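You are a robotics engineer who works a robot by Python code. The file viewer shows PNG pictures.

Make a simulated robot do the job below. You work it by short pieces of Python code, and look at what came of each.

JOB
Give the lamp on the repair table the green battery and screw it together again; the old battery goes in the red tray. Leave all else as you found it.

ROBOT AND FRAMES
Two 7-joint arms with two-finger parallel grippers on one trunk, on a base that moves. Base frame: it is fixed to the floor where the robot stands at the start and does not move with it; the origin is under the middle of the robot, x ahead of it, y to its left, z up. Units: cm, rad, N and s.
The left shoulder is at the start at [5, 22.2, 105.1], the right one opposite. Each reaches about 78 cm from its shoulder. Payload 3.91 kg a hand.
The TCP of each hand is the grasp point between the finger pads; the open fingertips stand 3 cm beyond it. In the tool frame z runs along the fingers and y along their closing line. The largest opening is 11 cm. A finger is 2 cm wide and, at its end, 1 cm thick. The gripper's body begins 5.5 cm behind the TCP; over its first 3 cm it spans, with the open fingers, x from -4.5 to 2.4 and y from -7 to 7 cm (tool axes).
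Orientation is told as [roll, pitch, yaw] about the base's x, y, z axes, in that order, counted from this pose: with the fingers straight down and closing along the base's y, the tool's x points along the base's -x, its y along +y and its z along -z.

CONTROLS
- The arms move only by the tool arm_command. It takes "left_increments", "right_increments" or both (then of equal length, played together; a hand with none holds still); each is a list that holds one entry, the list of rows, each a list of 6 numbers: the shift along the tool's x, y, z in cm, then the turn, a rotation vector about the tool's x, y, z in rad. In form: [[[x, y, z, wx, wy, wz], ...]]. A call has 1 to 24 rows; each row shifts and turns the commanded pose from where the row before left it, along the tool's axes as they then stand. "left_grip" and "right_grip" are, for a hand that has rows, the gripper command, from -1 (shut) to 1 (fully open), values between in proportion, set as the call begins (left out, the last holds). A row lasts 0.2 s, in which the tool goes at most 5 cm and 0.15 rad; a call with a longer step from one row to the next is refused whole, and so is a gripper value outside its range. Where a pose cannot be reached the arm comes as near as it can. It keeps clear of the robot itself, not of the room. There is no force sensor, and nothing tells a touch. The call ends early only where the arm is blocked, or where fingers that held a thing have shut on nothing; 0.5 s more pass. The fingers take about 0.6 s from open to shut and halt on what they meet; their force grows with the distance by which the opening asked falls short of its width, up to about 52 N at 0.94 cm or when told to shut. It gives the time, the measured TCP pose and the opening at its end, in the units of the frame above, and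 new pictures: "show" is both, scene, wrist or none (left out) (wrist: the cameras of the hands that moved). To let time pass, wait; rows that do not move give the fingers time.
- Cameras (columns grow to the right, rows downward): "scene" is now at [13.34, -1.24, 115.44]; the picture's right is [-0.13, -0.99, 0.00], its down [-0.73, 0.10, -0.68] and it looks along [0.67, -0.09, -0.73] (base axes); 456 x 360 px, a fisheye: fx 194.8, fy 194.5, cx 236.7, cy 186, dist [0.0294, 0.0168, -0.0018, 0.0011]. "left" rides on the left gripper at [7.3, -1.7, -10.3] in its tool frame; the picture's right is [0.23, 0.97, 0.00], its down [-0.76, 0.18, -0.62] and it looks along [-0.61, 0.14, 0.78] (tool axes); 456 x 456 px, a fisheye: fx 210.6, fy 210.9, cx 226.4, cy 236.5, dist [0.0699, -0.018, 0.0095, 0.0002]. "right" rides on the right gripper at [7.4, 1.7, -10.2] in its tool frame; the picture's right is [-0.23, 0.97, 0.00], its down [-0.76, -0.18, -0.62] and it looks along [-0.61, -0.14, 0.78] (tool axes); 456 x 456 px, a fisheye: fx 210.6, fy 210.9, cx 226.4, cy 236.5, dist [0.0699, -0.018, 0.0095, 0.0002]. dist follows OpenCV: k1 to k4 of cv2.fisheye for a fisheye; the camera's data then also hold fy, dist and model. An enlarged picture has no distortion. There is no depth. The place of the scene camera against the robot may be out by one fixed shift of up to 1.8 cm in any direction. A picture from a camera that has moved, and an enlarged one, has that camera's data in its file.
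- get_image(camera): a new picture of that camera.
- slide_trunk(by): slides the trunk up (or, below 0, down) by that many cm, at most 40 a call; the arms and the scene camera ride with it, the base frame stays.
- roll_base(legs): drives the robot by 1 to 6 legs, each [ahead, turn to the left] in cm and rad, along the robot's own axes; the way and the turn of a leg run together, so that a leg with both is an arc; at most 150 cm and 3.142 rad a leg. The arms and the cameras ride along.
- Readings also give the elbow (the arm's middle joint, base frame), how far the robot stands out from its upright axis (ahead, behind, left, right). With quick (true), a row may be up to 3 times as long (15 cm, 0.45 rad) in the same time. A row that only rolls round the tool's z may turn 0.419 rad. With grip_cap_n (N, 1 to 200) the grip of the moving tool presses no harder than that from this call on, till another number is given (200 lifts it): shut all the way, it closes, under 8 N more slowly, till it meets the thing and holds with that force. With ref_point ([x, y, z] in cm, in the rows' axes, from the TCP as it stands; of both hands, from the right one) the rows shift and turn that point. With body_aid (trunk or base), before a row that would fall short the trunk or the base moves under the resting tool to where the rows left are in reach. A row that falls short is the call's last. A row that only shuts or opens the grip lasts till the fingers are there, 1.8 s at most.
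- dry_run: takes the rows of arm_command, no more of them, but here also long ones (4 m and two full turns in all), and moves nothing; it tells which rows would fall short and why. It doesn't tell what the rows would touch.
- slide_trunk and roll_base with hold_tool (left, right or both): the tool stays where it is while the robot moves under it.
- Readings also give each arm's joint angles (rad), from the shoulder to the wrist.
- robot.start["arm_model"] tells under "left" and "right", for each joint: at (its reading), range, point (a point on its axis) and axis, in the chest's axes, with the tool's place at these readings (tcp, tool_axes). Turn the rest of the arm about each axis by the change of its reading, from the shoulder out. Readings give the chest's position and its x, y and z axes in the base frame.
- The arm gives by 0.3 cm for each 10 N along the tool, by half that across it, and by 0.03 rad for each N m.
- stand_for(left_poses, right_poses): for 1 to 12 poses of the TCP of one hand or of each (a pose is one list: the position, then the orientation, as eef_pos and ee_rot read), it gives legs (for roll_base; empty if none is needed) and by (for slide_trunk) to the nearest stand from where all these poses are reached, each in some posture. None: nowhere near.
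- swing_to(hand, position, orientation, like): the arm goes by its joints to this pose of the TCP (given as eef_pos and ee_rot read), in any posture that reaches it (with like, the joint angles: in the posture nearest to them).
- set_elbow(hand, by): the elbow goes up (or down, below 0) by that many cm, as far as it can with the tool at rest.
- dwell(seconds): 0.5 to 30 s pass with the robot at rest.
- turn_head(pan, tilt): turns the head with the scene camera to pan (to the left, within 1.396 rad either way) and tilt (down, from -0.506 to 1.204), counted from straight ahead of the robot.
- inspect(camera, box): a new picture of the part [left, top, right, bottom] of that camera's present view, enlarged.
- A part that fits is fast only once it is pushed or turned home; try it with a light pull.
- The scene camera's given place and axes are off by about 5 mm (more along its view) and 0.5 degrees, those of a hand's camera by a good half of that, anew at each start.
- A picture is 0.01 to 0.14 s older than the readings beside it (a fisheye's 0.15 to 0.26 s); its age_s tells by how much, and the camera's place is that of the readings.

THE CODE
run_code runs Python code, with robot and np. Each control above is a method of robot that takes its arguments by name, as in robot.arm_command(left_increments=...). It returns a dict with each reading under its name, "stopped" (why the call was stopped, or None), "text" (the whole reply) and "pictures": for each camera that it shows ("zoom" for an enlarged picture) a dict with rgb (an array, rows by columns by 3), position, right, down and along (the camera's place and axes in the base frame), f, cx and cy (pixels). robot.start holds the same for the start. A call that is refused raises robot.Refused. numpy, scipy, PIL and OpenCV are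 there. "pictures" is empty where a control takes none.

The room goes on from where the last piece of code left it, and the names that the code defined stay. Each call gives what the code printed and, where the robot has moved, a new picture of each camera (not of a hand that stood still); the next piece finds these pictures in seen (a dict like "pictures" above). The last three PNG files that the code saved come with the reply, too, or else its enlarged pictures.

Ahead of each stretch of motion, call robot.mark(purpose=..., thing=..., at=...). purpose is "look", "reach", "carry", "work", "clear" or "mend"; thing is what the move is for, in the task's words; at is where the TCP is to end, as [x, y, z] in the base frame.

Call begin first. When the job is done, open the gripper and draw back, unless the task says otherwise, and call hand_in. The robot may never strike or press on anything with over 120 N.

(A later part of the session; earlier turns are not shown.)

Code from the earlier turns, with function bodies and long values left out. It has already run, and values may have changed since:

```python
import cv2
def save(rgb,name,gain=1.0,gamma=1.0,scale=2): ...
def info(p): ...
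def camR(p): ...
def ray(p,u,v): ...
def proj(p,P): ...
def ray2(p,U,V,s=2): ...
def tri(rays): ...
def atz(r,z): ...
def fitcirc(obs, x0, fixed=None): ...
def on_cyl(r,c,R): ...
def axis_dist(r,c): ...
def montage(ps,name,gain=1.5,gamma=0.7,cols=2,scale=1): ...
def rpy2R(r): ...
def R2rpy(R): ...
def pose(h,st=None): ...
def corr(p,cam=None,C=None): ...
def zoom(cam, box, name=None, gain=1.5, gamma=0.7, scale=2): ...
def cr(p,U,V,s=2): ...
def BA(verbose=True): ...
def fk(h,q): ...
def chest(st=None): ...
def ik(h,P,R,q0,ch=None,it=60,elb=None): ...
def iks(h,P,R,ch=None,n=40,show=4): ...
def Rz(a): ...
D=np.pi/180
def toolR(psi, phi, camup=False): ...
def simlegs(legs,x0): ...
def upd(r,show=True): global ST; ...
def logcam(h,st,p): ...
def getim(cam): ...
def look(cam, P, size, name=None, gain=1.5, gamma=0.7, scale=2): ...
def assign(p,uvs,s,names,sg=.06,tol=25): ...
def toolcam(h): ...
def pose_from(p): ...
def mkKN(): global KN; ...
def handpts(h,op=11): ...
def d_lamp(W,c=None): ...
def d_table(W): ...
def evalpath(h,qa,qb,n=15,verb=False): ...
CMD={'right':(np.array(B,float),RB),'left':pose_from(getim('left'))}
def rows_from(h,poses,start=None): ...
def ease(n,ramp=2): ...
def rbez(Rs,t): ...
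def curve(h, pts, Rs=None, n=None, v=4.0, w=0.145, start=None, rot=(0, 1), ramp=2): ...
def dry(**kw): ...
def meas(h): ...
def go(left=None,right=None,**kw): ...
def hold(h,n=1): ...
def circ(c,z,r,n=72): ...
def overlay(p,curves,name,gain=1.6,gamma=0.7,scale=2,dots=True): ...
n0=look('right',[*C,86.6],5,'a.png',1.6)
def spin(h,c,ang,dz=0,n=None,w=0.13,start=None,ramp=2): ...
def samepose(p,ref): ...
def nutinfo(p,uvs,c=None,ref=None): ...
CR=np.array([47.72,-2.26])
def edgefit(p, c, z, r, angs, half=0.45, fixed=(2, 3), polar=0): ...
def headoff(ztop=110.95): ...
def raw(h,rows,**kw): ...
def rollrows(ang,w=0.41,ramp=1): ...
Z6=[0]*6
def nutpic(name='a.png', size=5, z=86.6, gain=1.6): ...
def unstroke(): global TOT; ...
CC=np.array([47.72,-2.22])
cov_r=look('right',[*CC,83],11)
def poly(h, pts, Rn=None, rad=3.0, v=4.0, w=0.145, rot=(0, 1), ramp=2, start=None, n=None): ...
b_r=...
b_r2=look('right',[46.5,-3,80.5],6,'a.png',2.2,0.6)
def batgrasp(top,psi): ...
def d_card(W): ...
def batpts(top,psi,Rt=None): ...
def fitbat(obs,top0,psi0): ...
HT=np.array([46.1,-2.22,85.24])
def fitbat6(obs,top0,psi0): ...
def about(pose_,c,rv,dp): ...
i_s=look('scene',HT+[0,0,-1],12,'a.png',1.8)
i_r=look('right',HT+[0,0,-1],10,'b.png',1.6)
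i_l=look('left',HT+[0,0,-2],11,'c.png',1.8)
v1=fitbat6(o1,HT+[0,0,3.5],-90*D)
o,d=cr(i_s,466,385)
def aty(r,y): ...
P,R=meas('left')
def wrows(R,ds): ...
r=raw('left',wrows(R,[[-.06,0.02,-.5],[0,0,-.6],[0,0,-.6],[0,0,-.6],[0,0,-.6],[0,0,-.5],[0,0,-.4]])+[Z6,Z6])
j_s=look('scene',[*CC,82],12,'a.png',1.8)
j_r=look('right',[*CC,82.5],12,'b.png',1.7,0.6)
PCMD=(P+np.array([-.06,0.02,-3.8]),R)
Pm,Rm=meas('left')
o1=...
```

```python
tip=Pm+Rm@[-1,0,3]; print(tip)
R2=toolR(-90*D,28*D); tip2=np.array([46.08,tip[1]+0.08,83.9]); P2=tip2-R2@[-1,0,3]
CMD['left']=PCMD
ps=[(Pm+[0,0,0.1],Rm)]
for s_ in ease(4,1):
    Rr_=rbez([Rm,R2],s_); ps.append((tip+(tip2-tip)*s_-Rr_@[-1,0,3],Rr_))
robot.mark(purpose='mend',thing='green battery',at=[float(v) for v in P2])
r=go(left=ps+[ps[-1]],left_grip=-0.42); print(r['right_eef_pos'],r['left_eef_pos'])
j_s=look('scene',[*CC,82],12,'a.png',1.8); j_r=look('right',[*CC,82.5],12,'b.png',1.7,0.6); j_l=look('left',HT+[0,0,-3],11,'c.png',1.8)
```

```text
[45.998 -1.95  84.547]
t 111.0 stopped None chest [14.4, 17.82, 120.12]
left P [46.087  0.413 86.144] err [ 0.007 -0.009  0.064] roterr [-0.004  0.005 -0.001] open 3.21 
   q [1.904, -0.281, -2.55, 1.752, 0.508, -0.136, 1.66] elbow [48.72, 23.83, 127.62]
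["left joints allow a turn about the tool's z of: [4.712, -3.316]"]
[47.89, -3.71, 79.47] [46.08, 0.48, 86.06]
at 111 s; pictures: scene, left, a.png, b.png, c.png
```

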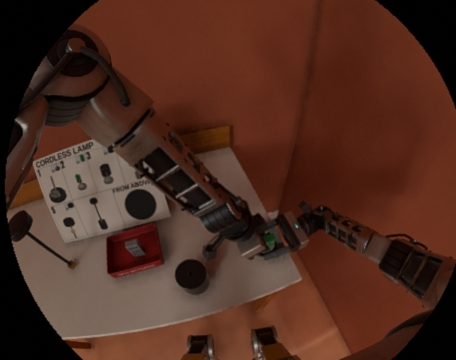

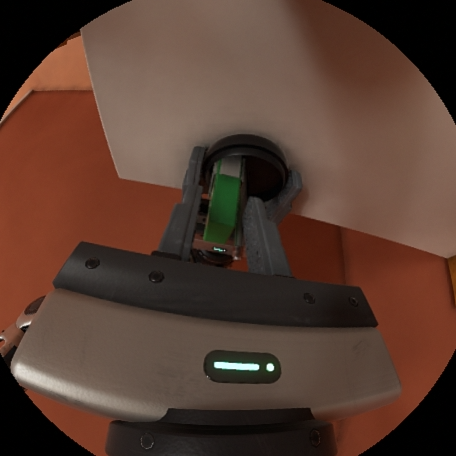

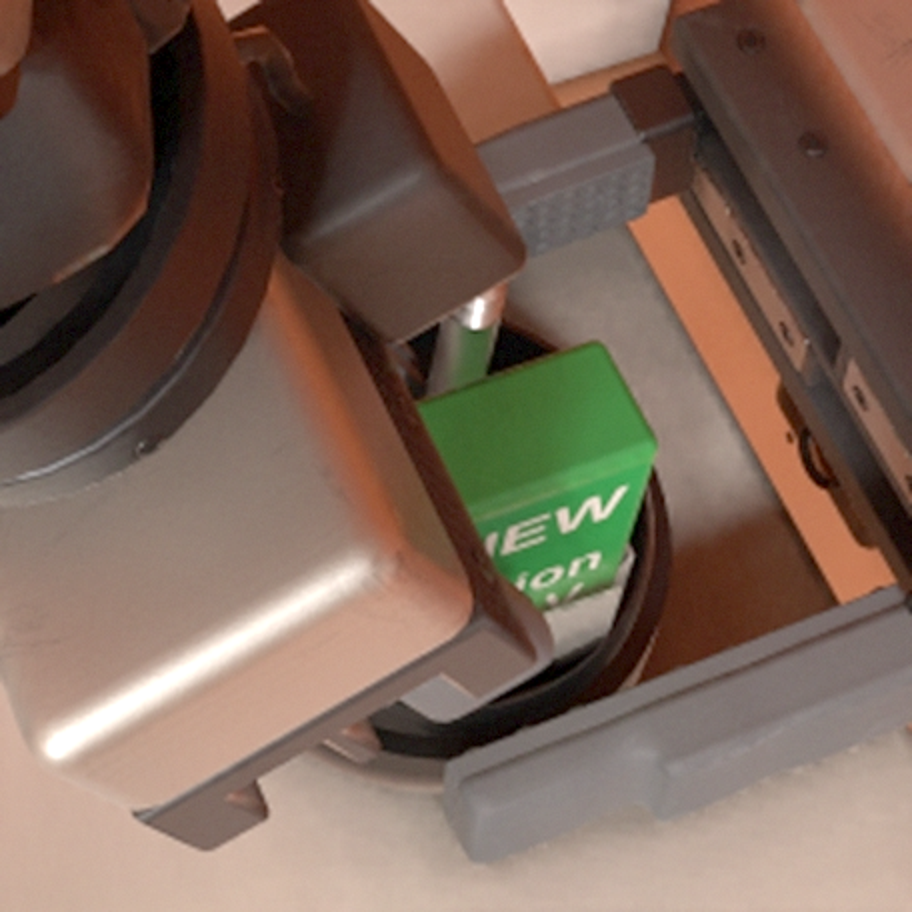

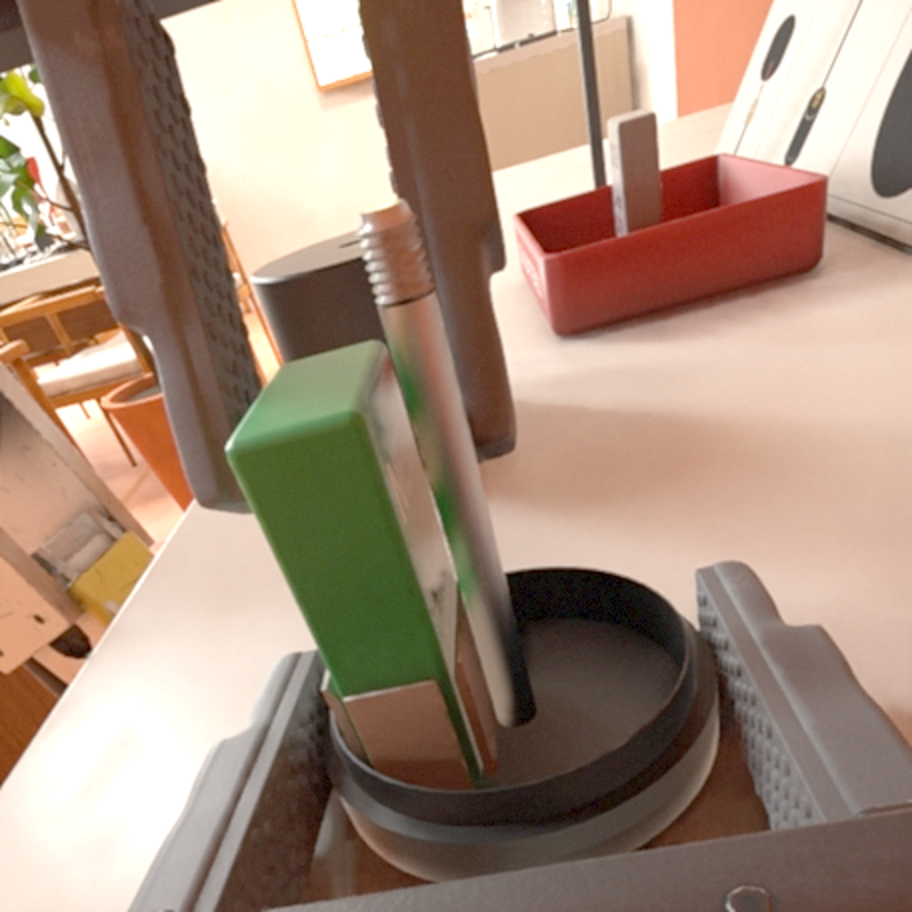

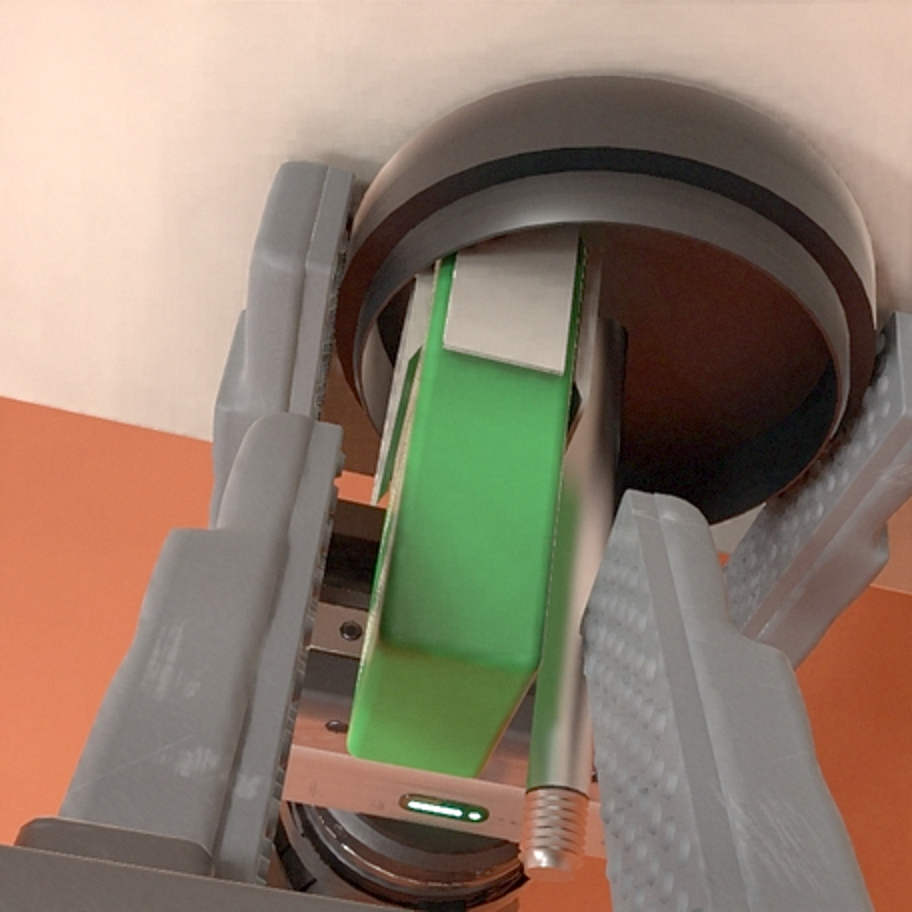

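```python
def battop(name):
    q=corr(samepose(getim('right'),n0)); uv=proj(q,[46.6,-3.5,85.3])[0]; hw=40
    return zoom('right',[uv[0]-hw,uv[1]-hw,uv[0]+hw,uv[1]+hw],name,1.6)
bt0=battop(None)
P,R=meas('left')
robot.mark(purpose='work',thing='green battery',at=[46.05,0.5,85.9])
r=raw('left',wrows(R,[[-.05,0.1,0]])+[Z6,Z6]+wrows(R,[[0,0,-.3],[0,0,-.3]])+[Z6,Z6],left_grip=-1); print(r['right_eef_pos'])
bt1=battop(None); montage([bt0,bt1],'a.png',1.6,0.7,2,1.5)
```

```text
t 112.5 stopped None chest [14.35, 17.85, 120.03]
left P [45.972  0.514 86.141] [46.21, 0.7, 86.16] toolz [-0.    -0.469 -0.883] yaw -90.0 open 1.81 
   q [1.908, -0.286, -2.553, 1.754, 0.515, -0.136, 1.66] elbow [48.69, 23.52, 127.8]
["left joints allow a turn about the tool's z of: [4.712, -3.316]"]
[47.89, -3.71, 79.47]
at 113 s; pictures: scene, left, a.png
```

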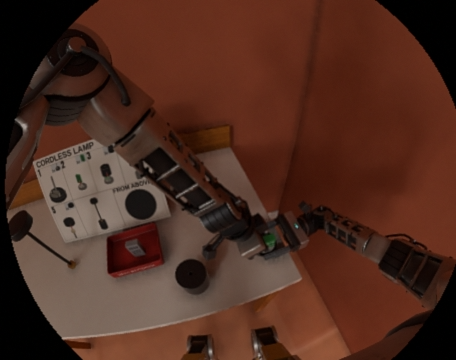

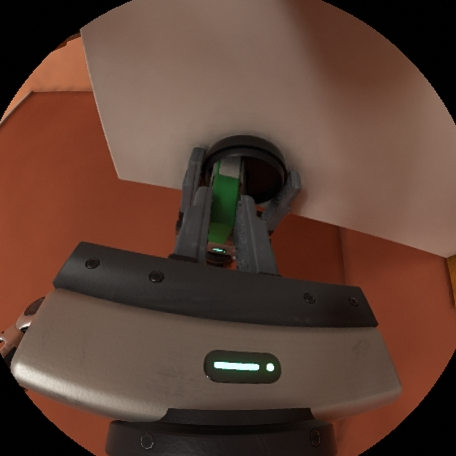

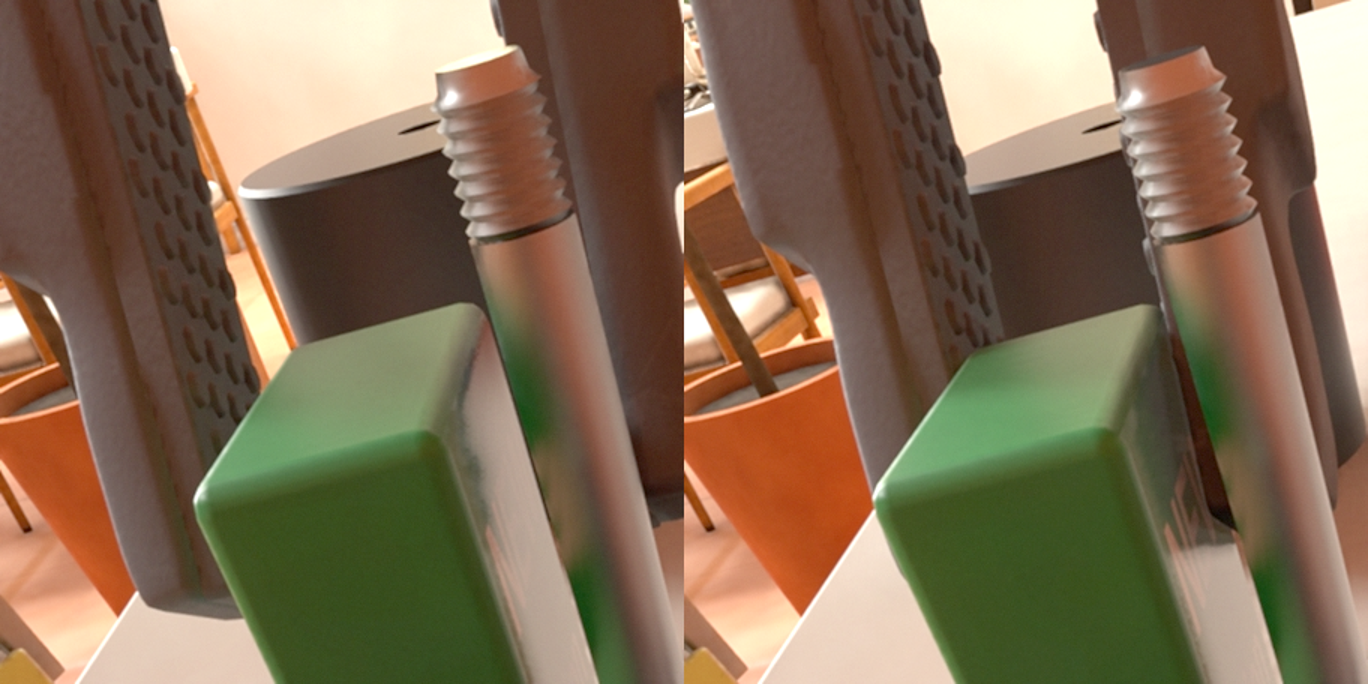

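```python
r=raw('left',wrows(R,[[0,0,.5],[0,0,.3]])+[Z6,Z6]); print(r['right_eef_pos'])
bt2=battop(None); montage([bt1,bt2],'a.png',1.6,0.7,2,1.5)
```

```text
t 113.4 stopped None chest [14.34, 17.84, 120.16]
left P [46.017  0.51  86.162] [46.09, 0.5, 86.17] toolz [-0.002 -0.465 -0.885] yaw -90.0 open 1.81 
   q [1.918, -0.295, -2.555, 1.756, 0.524, -0.131, 1.662] elbow [48.44, 23.32, 128.32]
["left joints allow a turn about the tool's z of: [4.712, -3.316]"]
[47.89, -3.72, 79.47]
at 113 s; pictures: scene, a.png
```

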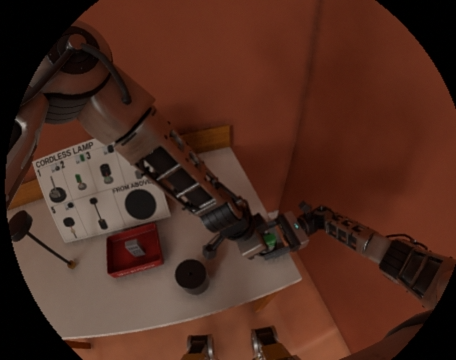

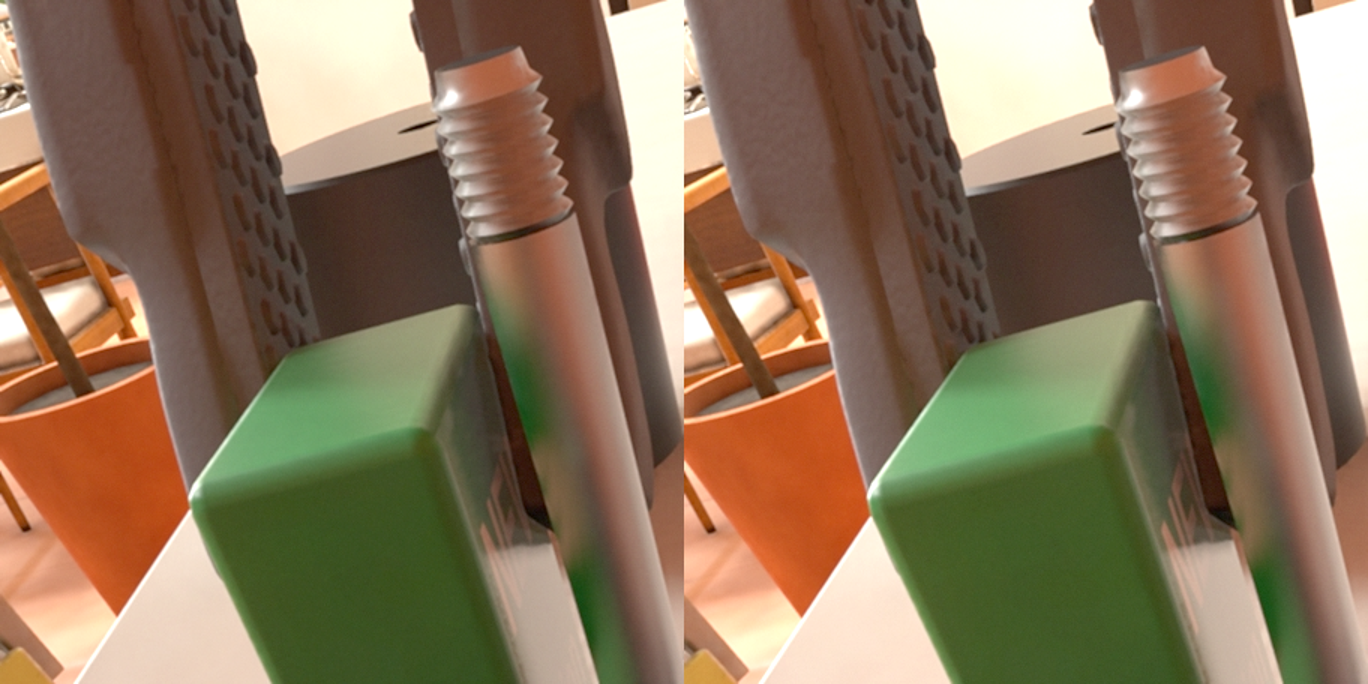

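```python
def warp_to(p,ref):
    # same camera: resample enlarged picture p into ref's pixel grid
    s_=ref['f']/p['f']; M=np.array([[s_,0,ref['cx']-s_*p['cx']+0.5*(s_-1)],[0,s_,ref['cy']-s_*p['cy']+0.5*(s_-1)]])
    q=dict(ref); q['rgb']=cv2.warpAffine(p['rgb'],M,(456,456),flags=cv2.INTER_CUBIC); return q
montage([warp_to(b_r,bt2),bt2],'a.png',1.6,0.7,2,1.5)
now=look('right',[46.5,-3,80.5],6); montage([warp_to(b_r2,now),now],'b.png',2.2,0.6,2,1.5)
```

```text
at 113 s; pictures: a.png, b.png
```

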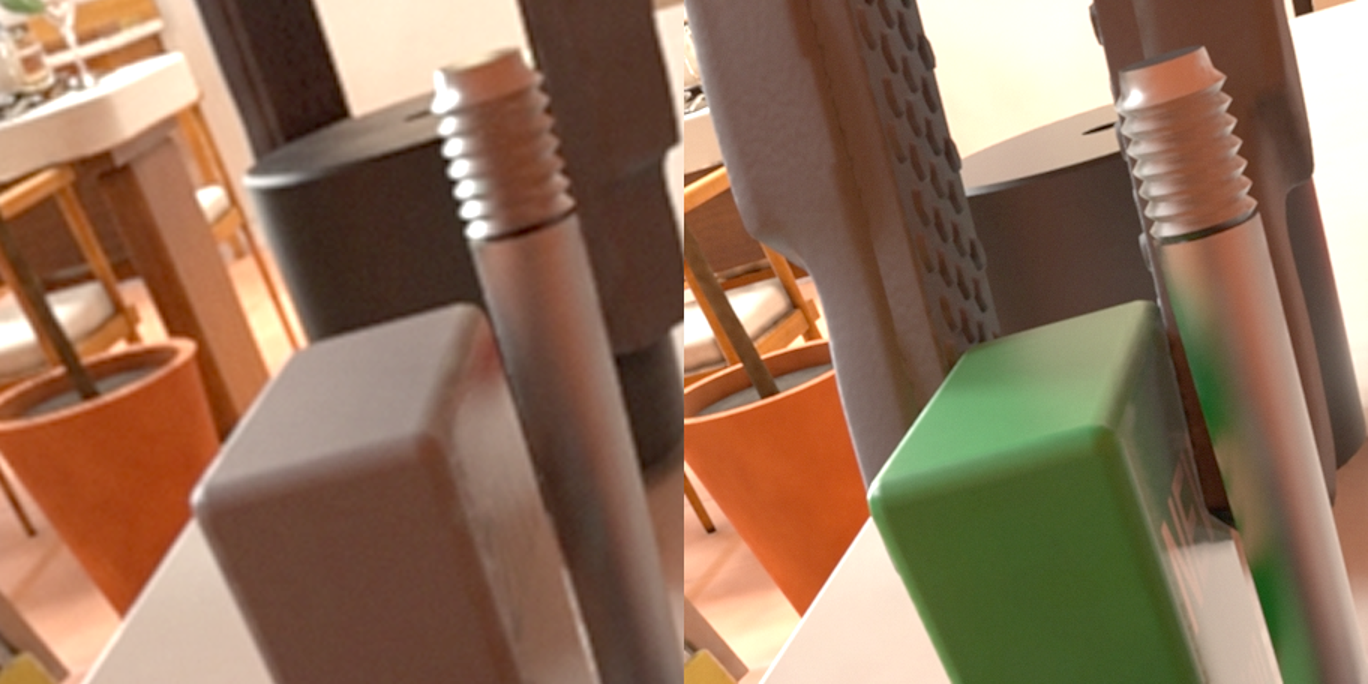

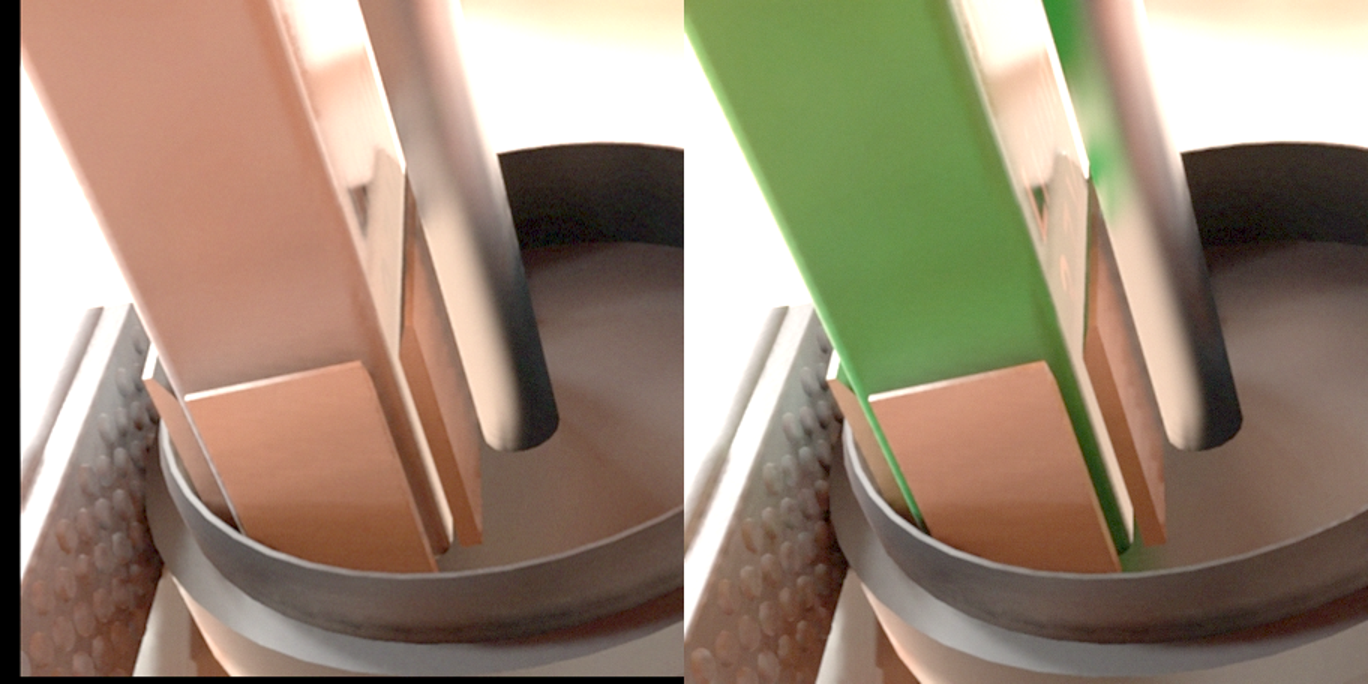

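```python
P,R=meas('left'); CMD['left']=(P+[0,0,0.15],R)
robot.mark(purpose='reach',thing='lamp cover',at=[44,19.05,83.5])
ps=[(P,R)]+poly('left',[P-6*R[:,2],[44,19.05,92.5],[44,19.05,88]],toolR(-35*D,0),rad=[(3.5,5),(7,4.3)],rot=(0.15,0.95),v=4,start=(P,R))
print(np.array([p_[0] for p_ in ps])); d=dry(left=ps)
if 'every row' in d['text']:
    r=go(left=ps+[ps[-1]],left_grip=0.8)
    c_l=look('left',[44,19,84.4],12); overlay(c_l,[circ([44,19.07],84.35,3.85)],'a.png')
    bt3=battop(None); montage([warp_to(b_r,bt3),bt3],'b.png',1.6,0.7,2,1.5)
```

```text
[[46.017  0.51  86.162]
 [46.019  0.874 86.857]
 [46.023  1.604 88.246]
 [45.962  3.054 90.075]
 [45.771  5.099 91.199]
 [45.504  7.375 91.715]
 [45.206  9.702 91.892]
 [44.905 12.031 92.043]
 [44.604 14.363 92.059]
 [44.31  16.648 91.616]
 [44.071 18.497 90.247]
 [44.004 19.015 88.783]
 [44.    19.05  88.   ]]
every row is in reach
t 116.4 stopped None chest [14.48, 17.91, 120.06]
left P [44.102 18.912 87.711] err [ 0.102 -0.138 -0.289] roterr [-0.006 -0.001 -0.001] open 9.85 
   q [2.04, -0.002, -2.56, 2.164, 1.477, -0.51, 1.564] elbow [50.35, 31.77, 132.07]
["left joints allow a turn about the tool's z of: [4.538, -1.571]"]
at 116 s; pictures: scene, left, a.png, b.png
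```

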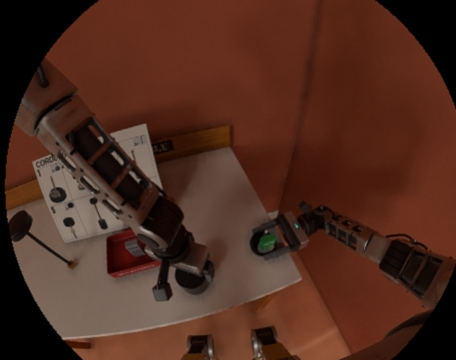

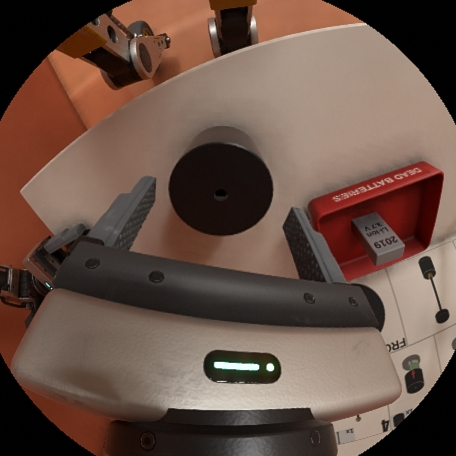

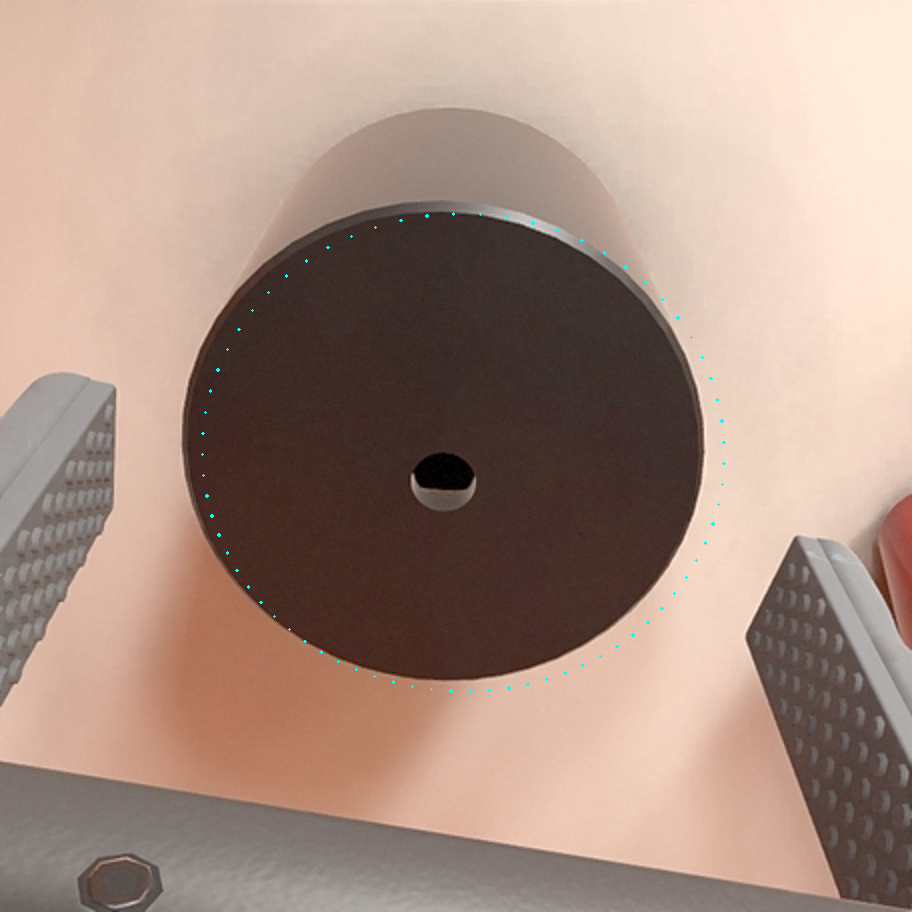

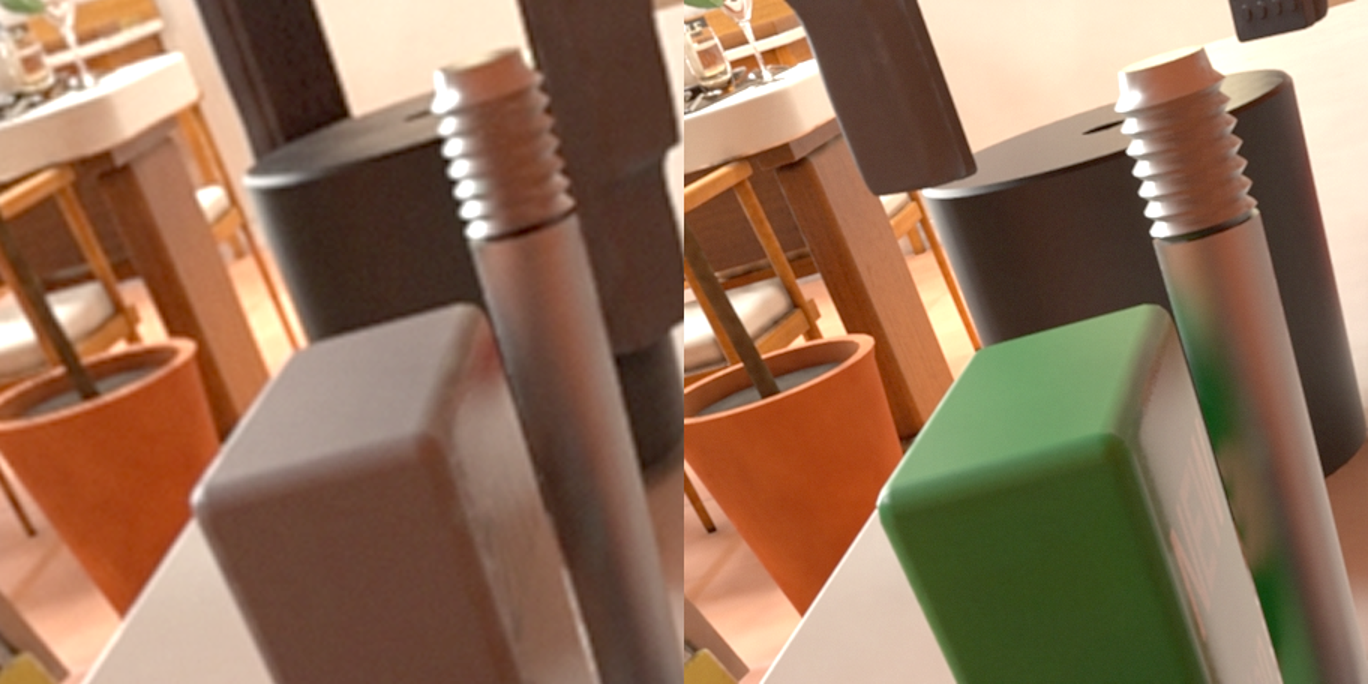

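```python
cl=[(182,440),(215,325),(310,238),(445,201),(575,232),(668,322),(705,445),(668,565),(570,652),(445,680),(315,648),(218,558)]
x,e=fitcirc([cr(c_l,*q) for q in cl],[44,19,84.3,3.85],fixed=[3]); print(x,e)
CMD['left']=meas('left')
ps=curve('left',[[x[0],x[1],x[2]-0.85]],toolR(-35*D,0),n=3,ramp=1)
r=go(left=ps+[ps[-1]],left_grip=0.68)
c_l=look('left',[44,19,84.4],12); P,R=meas('left')
overlay(c_l,[circ(P,x[2],3.85)],'a.png')
```

```text
[43.785 18.849 84.205  3.85 ] 0.05255838293370818
t 117.4 stopped None chest [14.48, 17.81, 119.98]
left P [43.819 18.859 83.387] err [0.034 0.01  0.031] roterr [ 0.002 -0.006  0.001] open 9.25 
   q [1.855, 0.016, -2.562, 2.084, 1.295, -0.586, 1.663] elbow [52.23, 31.8, 126.94]
["left joints allow a turn about the tool's z of: [4.538, -2.443]"]
at 117 s; pictures: scene, left, a.png
```

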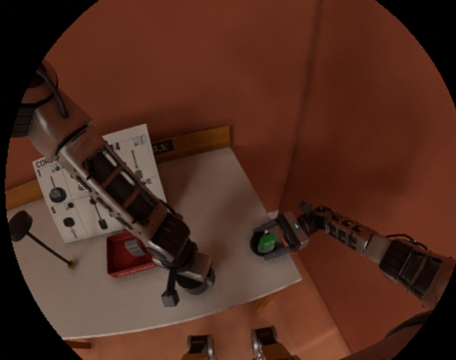

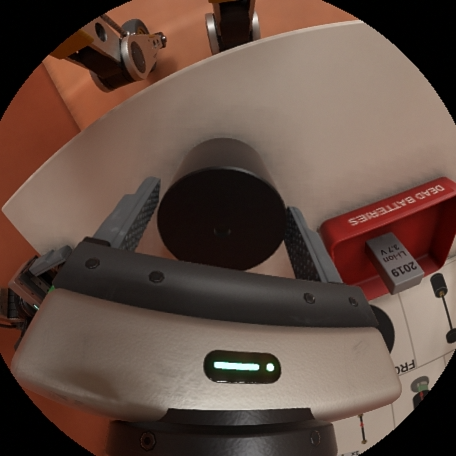

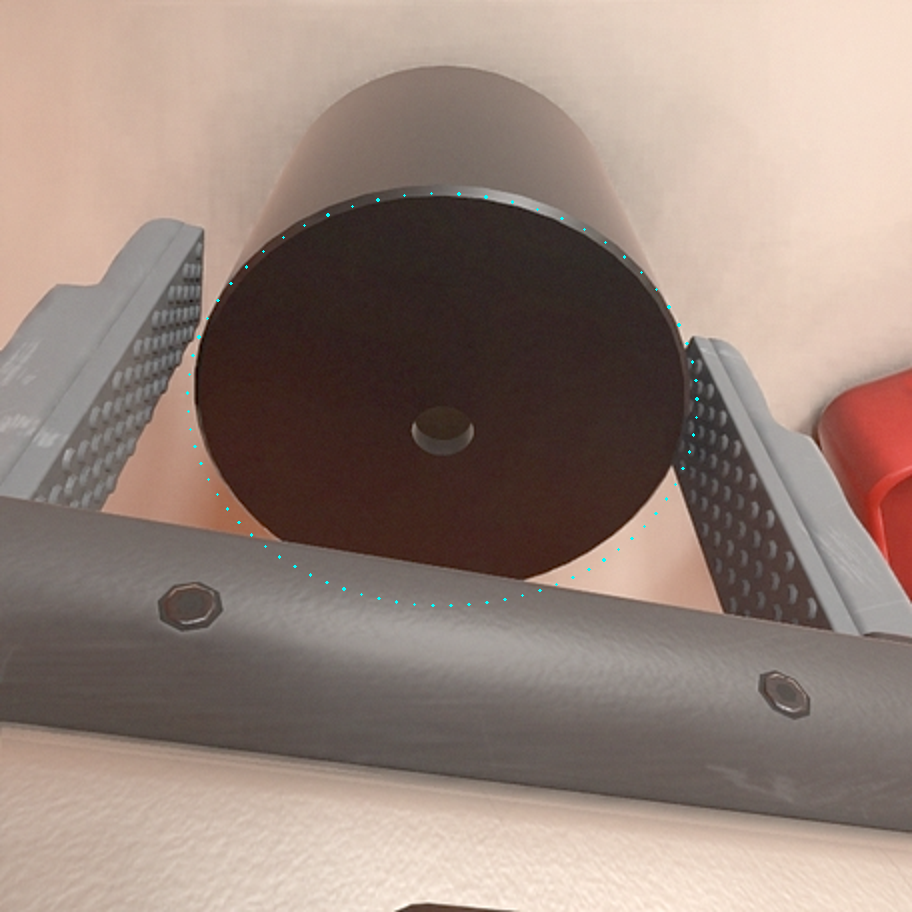

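```python
P,R=meas('left'); CMD['left']=(P,R)
robot.mark(purpose='carry',thing='lamp cover',at=[47.75,-2.15,84.9])
ps=hold('left',3)+poly('left',[P+[0,0,13.5],[47.75,-2.15,96.5],[47.75,-2.15,91.8]],None,rad=[(12,10),(6,3.5)],v=3.6)
print(len(ps),np.array([p_[0] for p_ in ps])); d=dry(left=ps)
if 'every row' in d['text']:
    r=go(left=ps+[ps[-1]]*2,left_grip=-1,grip_cap_n=30)
    m_r=look('right',[*CC,85],17,'a.png',1.8,0.6); m_l=look('left',[*CC,86],13,'b.png',2.0,0.6); m_s=look('scene',[*CC,83],16,'c.png',2.0,0.6)
```

```text
15 [[43.819 18.859 83.387]
 [43.819 18.859 83.387]
 [43.819 18.859 83.387]
 [43.819 18.859 84.511]
 [43.832 18.791 86.757]
 [43.932 18.255 90.079]
 [44.183 16.915 93.148]
 [44.629 14.529 95.446]
 [45.212 11.416 96.545]
 [45.83   8.109 96.689]
 [46.45   4.795 96.628]
 [47.069  1.492 96.406]
 [47.62  -1.455 95.002]
 [47.75  -2.15  92.924]
 [47.75  -2.15  91.8  ]]
every row is in reach
t 121.5 stopped None chest [14.48, 17.81, 119.97]
left P [47.672 -2.023 91.675] err [-0.078  0.127 -0.125] roterr [0.001 0.006 0.   ] open 7.68 
   q [1.712, -0.244, -2.046, 1.363, 1.834, -1.112, 1.11] elbow [49.82, 23.81, 123.13]
["left joints allow a turn about the tool's z of: [4.014, -1.92]"]
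at 122 s; pictures: scene, left, a.png, b.png, c.png
```

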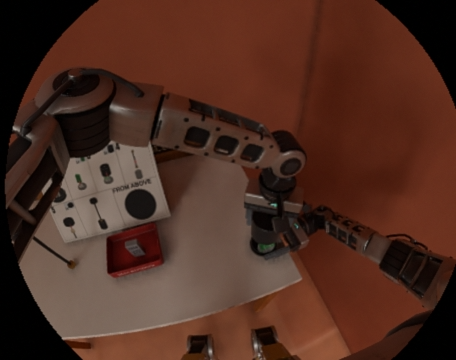

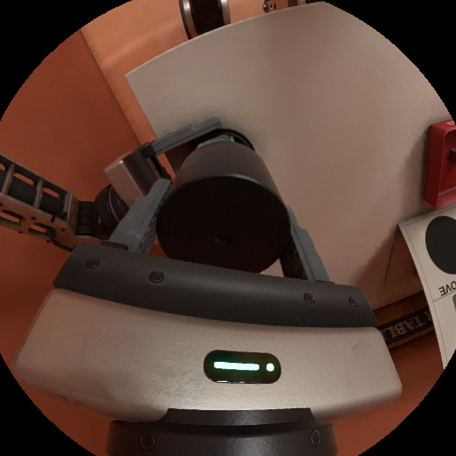

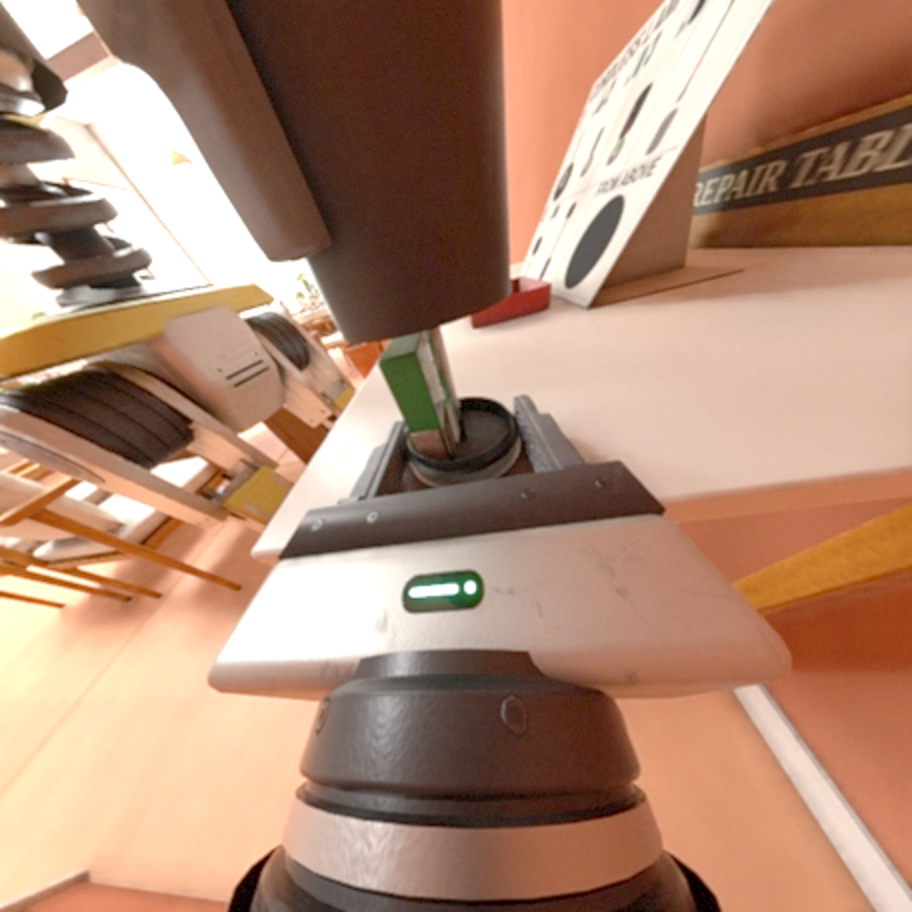

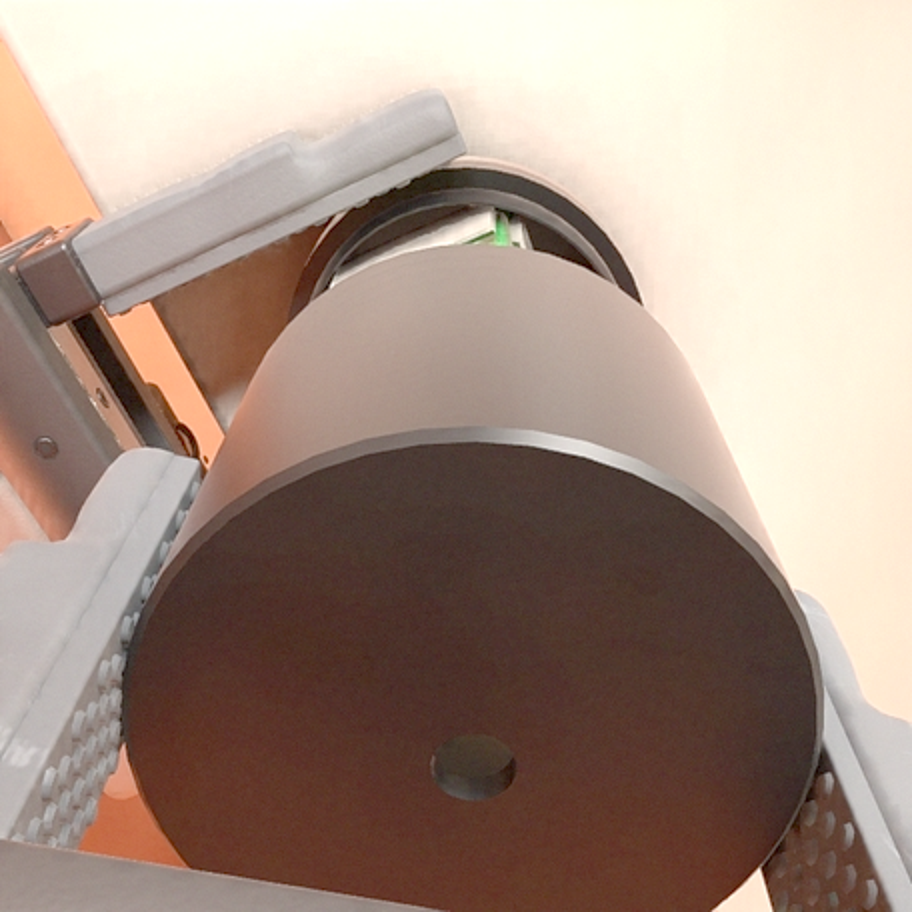

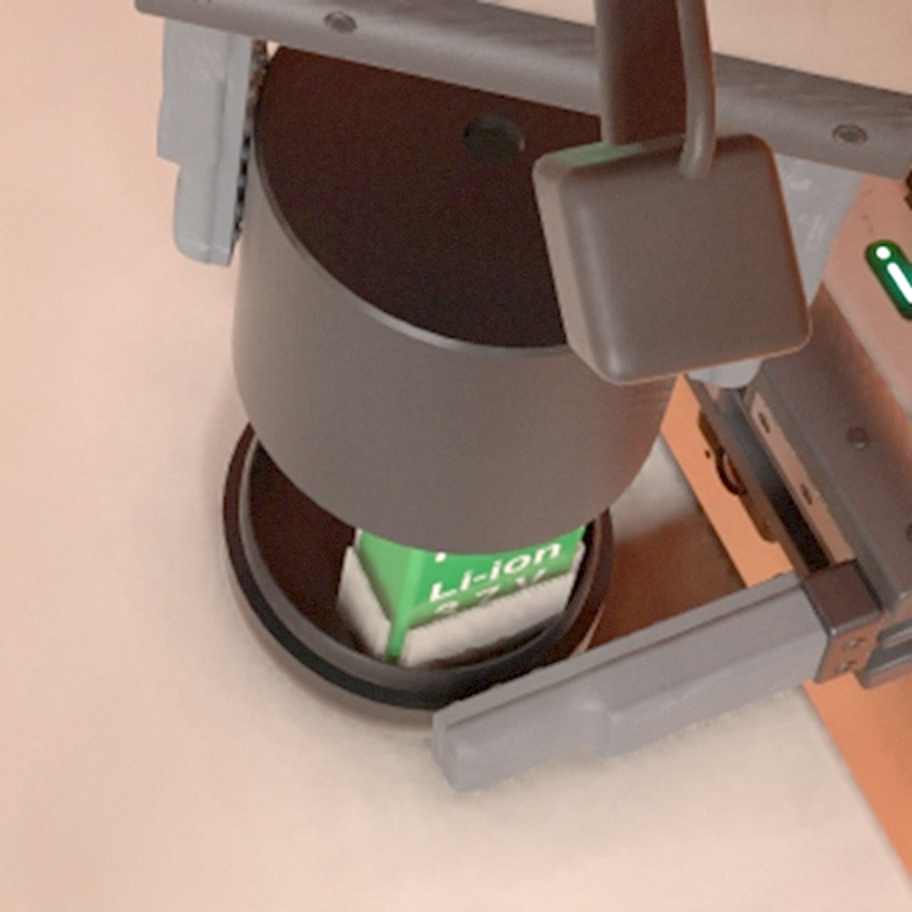

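```python
def rpic(Pt,hw,name=None,gain=1.6):
    q=corr(samepose(getim('right'),n0)); uv=proj(q,Pt)[0]
    return samepose(zoom('right',[uv[0]-hw,max(uv[1]-hw,0),uv[0]+hw,uv[1]+hw],name,gain),n0)
def silh(p,c,z,R_,side,half=0.5):
    q=corr(p); o=q['position']; dv=np.array(c[:2])-o[:2]; dist=np.linalg.norm(dv); b=np.arctan2(dv[1],dv[0])
    th=b+side*(np.arcsin(R_/dist)+np.linspace(-half,half,201)/dist); L=np.sqrt(dist**2-R_**2)
    g=cv2.GaussianBlur(p['rgb'].astype(np.float32),(0,0),0.6); v=0
    for dz in np.linspace(-.15,.15,7):
        uv=proj(q,np.stack([o[0]+L*np.cos(th),o[1]+L*np.sin(th),np.full_like(th,z+dz)],1))
        v=v+cv2.remap(g,(uv[:,0]-.5).astype(np.float32)[None],(uv[:,1]-.5).astype(np.float32)[None],cv2.INTER_CUBIC)[0]/7
    gr=np.linalg.norm(np.gradient(cv2.GaussianBlur(v,(1,0),0,sigmaY=2.0),axis=0),axis=1); i=gr.argmax()
    return th[i],proj(q,[o[0]+L*np.cos(th[i]),o[1]+L*np.sin(th[i]),z])[0]
def cylc(p,c,z,R_=3.85,half=0.5):
    (a,ua),(b,ub)=silh(p,c,z,R_,1,half),silh(p,c,z,R_,-1,half); o=corr(p)['position']; d=R_/np.sin((a-b)/2); m=(a+b)/2
    return o[:2]+d*np.array([np.cos(m),np.sin(m)]),ua*2,ub*2
ref=samepose(cov_r,n0); save(ref['rgb'],'b.png',1.6,.7)
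for z in (81,82,83,84,85): print('ref',z,*cylc(ref,CR,z))
m_r=rpic([*CR,86.5],95,'a.png')
for z in (86.6,87,87.5,88): print('now',z,*cylc(m_r,CR,z))
base_s=fitcirc([cr(m_s,*q) for q in [(222,520),(235,595),(280,660),(345,697),(410,709),(613,550),(240,440)]],[*CC,79.35,3.85],fixed=[2,3])
print(base_s,fitcirc([cr(m_s,*q) for q in [(233,350),(252,428),(300,488),(370,533),(480,554),(580,529),(640,468)]],[*CC,86.1,3.85],fixed=[2,3]))
```

```text
ref 81 [47.871 -2.416] [283.758 758.551] [748.548 633.483]
ref 82 [47.405 -1.544] [254.071 707.234] [703.186 577.144]
ref 83 [47.875 -2.497] [222.233 648.738] [749.118 501.994]
ref 84 [47.592 -1.94 ] [186.143 582.431] [715.622 428.071]
ref 85 [47.38  -1.539] [144.517 506.783] [689.031 343.25 ]
now 86.6 [47.57  -1.951] [543.503 528.929] [825.153 442.785]
now 87 [47.615 -1.8  ] [537.618 508.625] [824.974 420.122]
now 87.5 [47.606 -1.77 ] [524.315 483.151] [823.228 389.916]
now 88 [47.49  -2.445] [490.779 461.08 ] [822.947 356.353]
(array([47.594, -2.177, 79.35 ,  3.85 ]), np.float64(0.11775725382990254)) (array([47.64 , -2.085, 86.1  ,  3.85 ]), np.float64(0.030673154865518804))
at 122 s; pictures: b.png, a.png
```

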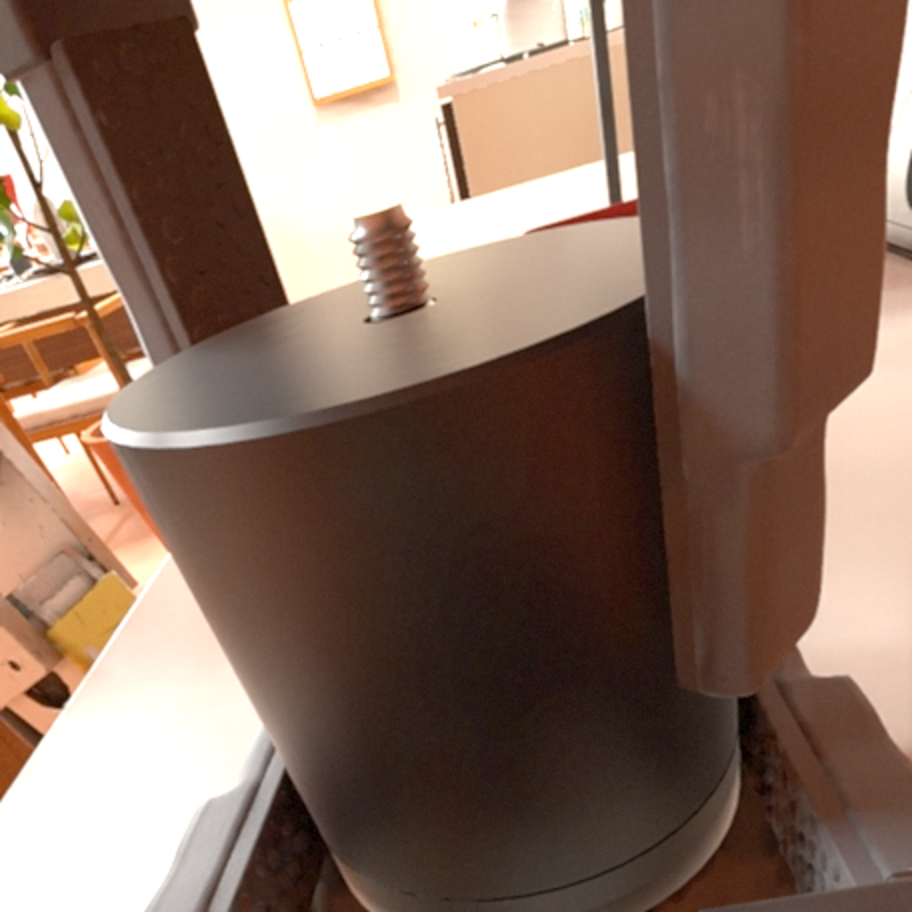

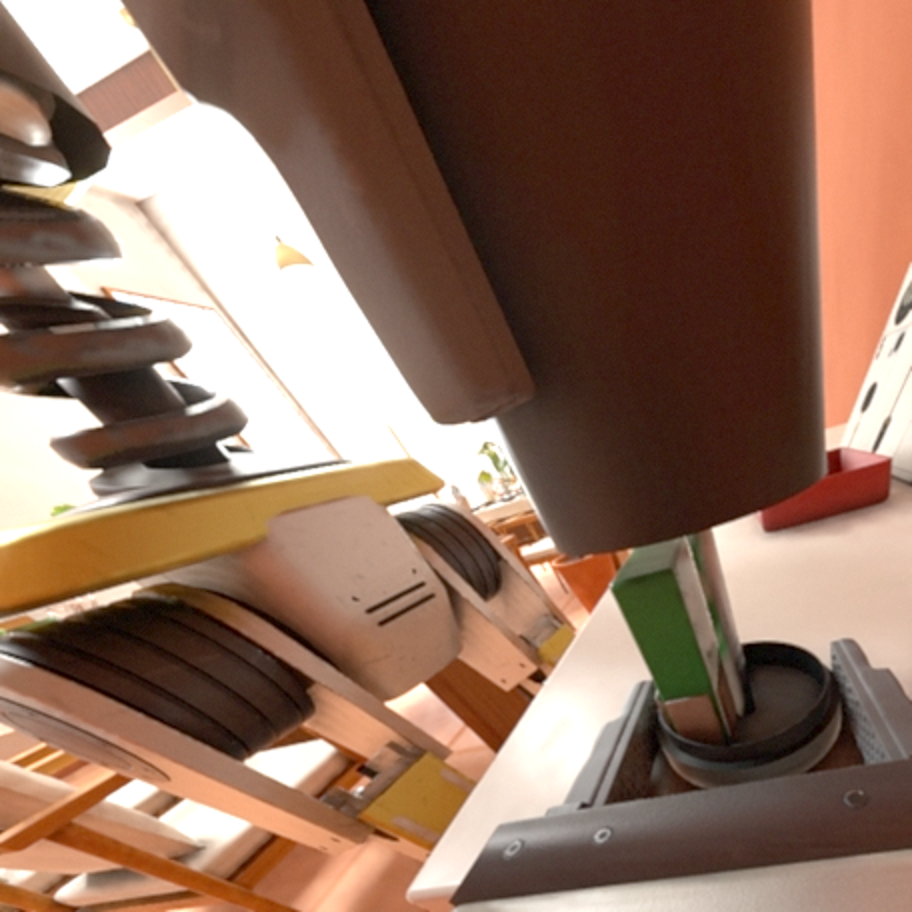

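```python
def bear(p,uv):
    o,d=cr(p,*uv); return np.arctan2(d[1],d[0])
oR=corr(n0)['position']
def c_from(a,b,R_=3.85): 
    d=R_/np.sin((a-b)/2); m=(a+b)/2; return oR[:2]+d*np.array([np.cos(m),np.sin(m)])
aL=[silh(ref,CR,z,3.85,1)[0] for z in (81,82,83,84,85)]; print(np.array(aL)/D,bear(ref,(738,730))/D,bear(ref,(378,212))/D,bear(ref,(399,310))/D)
CREF=c_from(aL[0],bear(ref,(738,730))); print(CREF,c_from(aL[4],2*bear(ref,(399,310))-aL[4]))
def covc(zs,zc):
    pL=rpic([CR[0]-3.4,CR[1]-1.8,zc],38); pR=rpic([CR[0]+3.8,CR[1]-.7,zc],38)
    for z in zs:
        (a,ua),(b,ub)=silh(pL,CR,z,3.85,1),silh(pR,CR,z,3.85,-1); print(z,c_from(a,b),round(a/D,2),round(b/D,2),ua*.75,ub*.75+[684,0])
    montage([pL,pR],'a.png',1.6,.7,2,1.5)
covc((86.5,87,87.5),87)
cl=[(124,700),(160,570),(290,470),(480,427),(640,462),(770,560),(825,700),(800,820),(150,810)]
xt,e=fitcirc([cr(m_l,*q) for q in cl],[*CC,92.5,3.85],fixed=[3]); print('top',xt,e,atz(cr(m_l,474,767),xt[2]+.1))
print('bot',fitcirc([cr(m_l,*q) for q in [(290,322),(350,275),(410,251),(470,243),(540,251),(610,282),(660,325)]],[*CC,xt[2]-6.45,3.85],fixed=[2,3]))
print('base',fitcirc([cr(m_l,*q) for q in [(292,303),(310,255),(460,167),(540,187),(600,232),(636,285)]],[*CC,79.35,3.85],fixed=[2,3]))
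```

```text
[116.343 116.492 116.517 116.542 116.592] 77.5249992855806 96.91325801011625 97.20899228710545
[47.743 -2.158] [47.686 -2.15 ]
86.5 [47.478 -2.454] 118.31 78.57 [200.785 245.704] [822.977 247.809]
87 [47.604 -1.832] 116.24 78.57 [205.717 199.734] [821.571 208.505]
87.5 [47.587 -1.919] 116.52 78.57 [180.571 160.495] [820.037 165.656]
top [47.877 -2.013 92.683  3.85 ] 0.05722149225286888 [47.839 -2.013 92.783]
bot (array([47.766, -2.008, 86.233,  3.85 ]), np.float64(0.011260992353808508))
base (array([47.9  , -2.293, 79.35 ,  3.85 ]), np.float64(0.04330107147476747))
at 122 s; pictures: a.png
```

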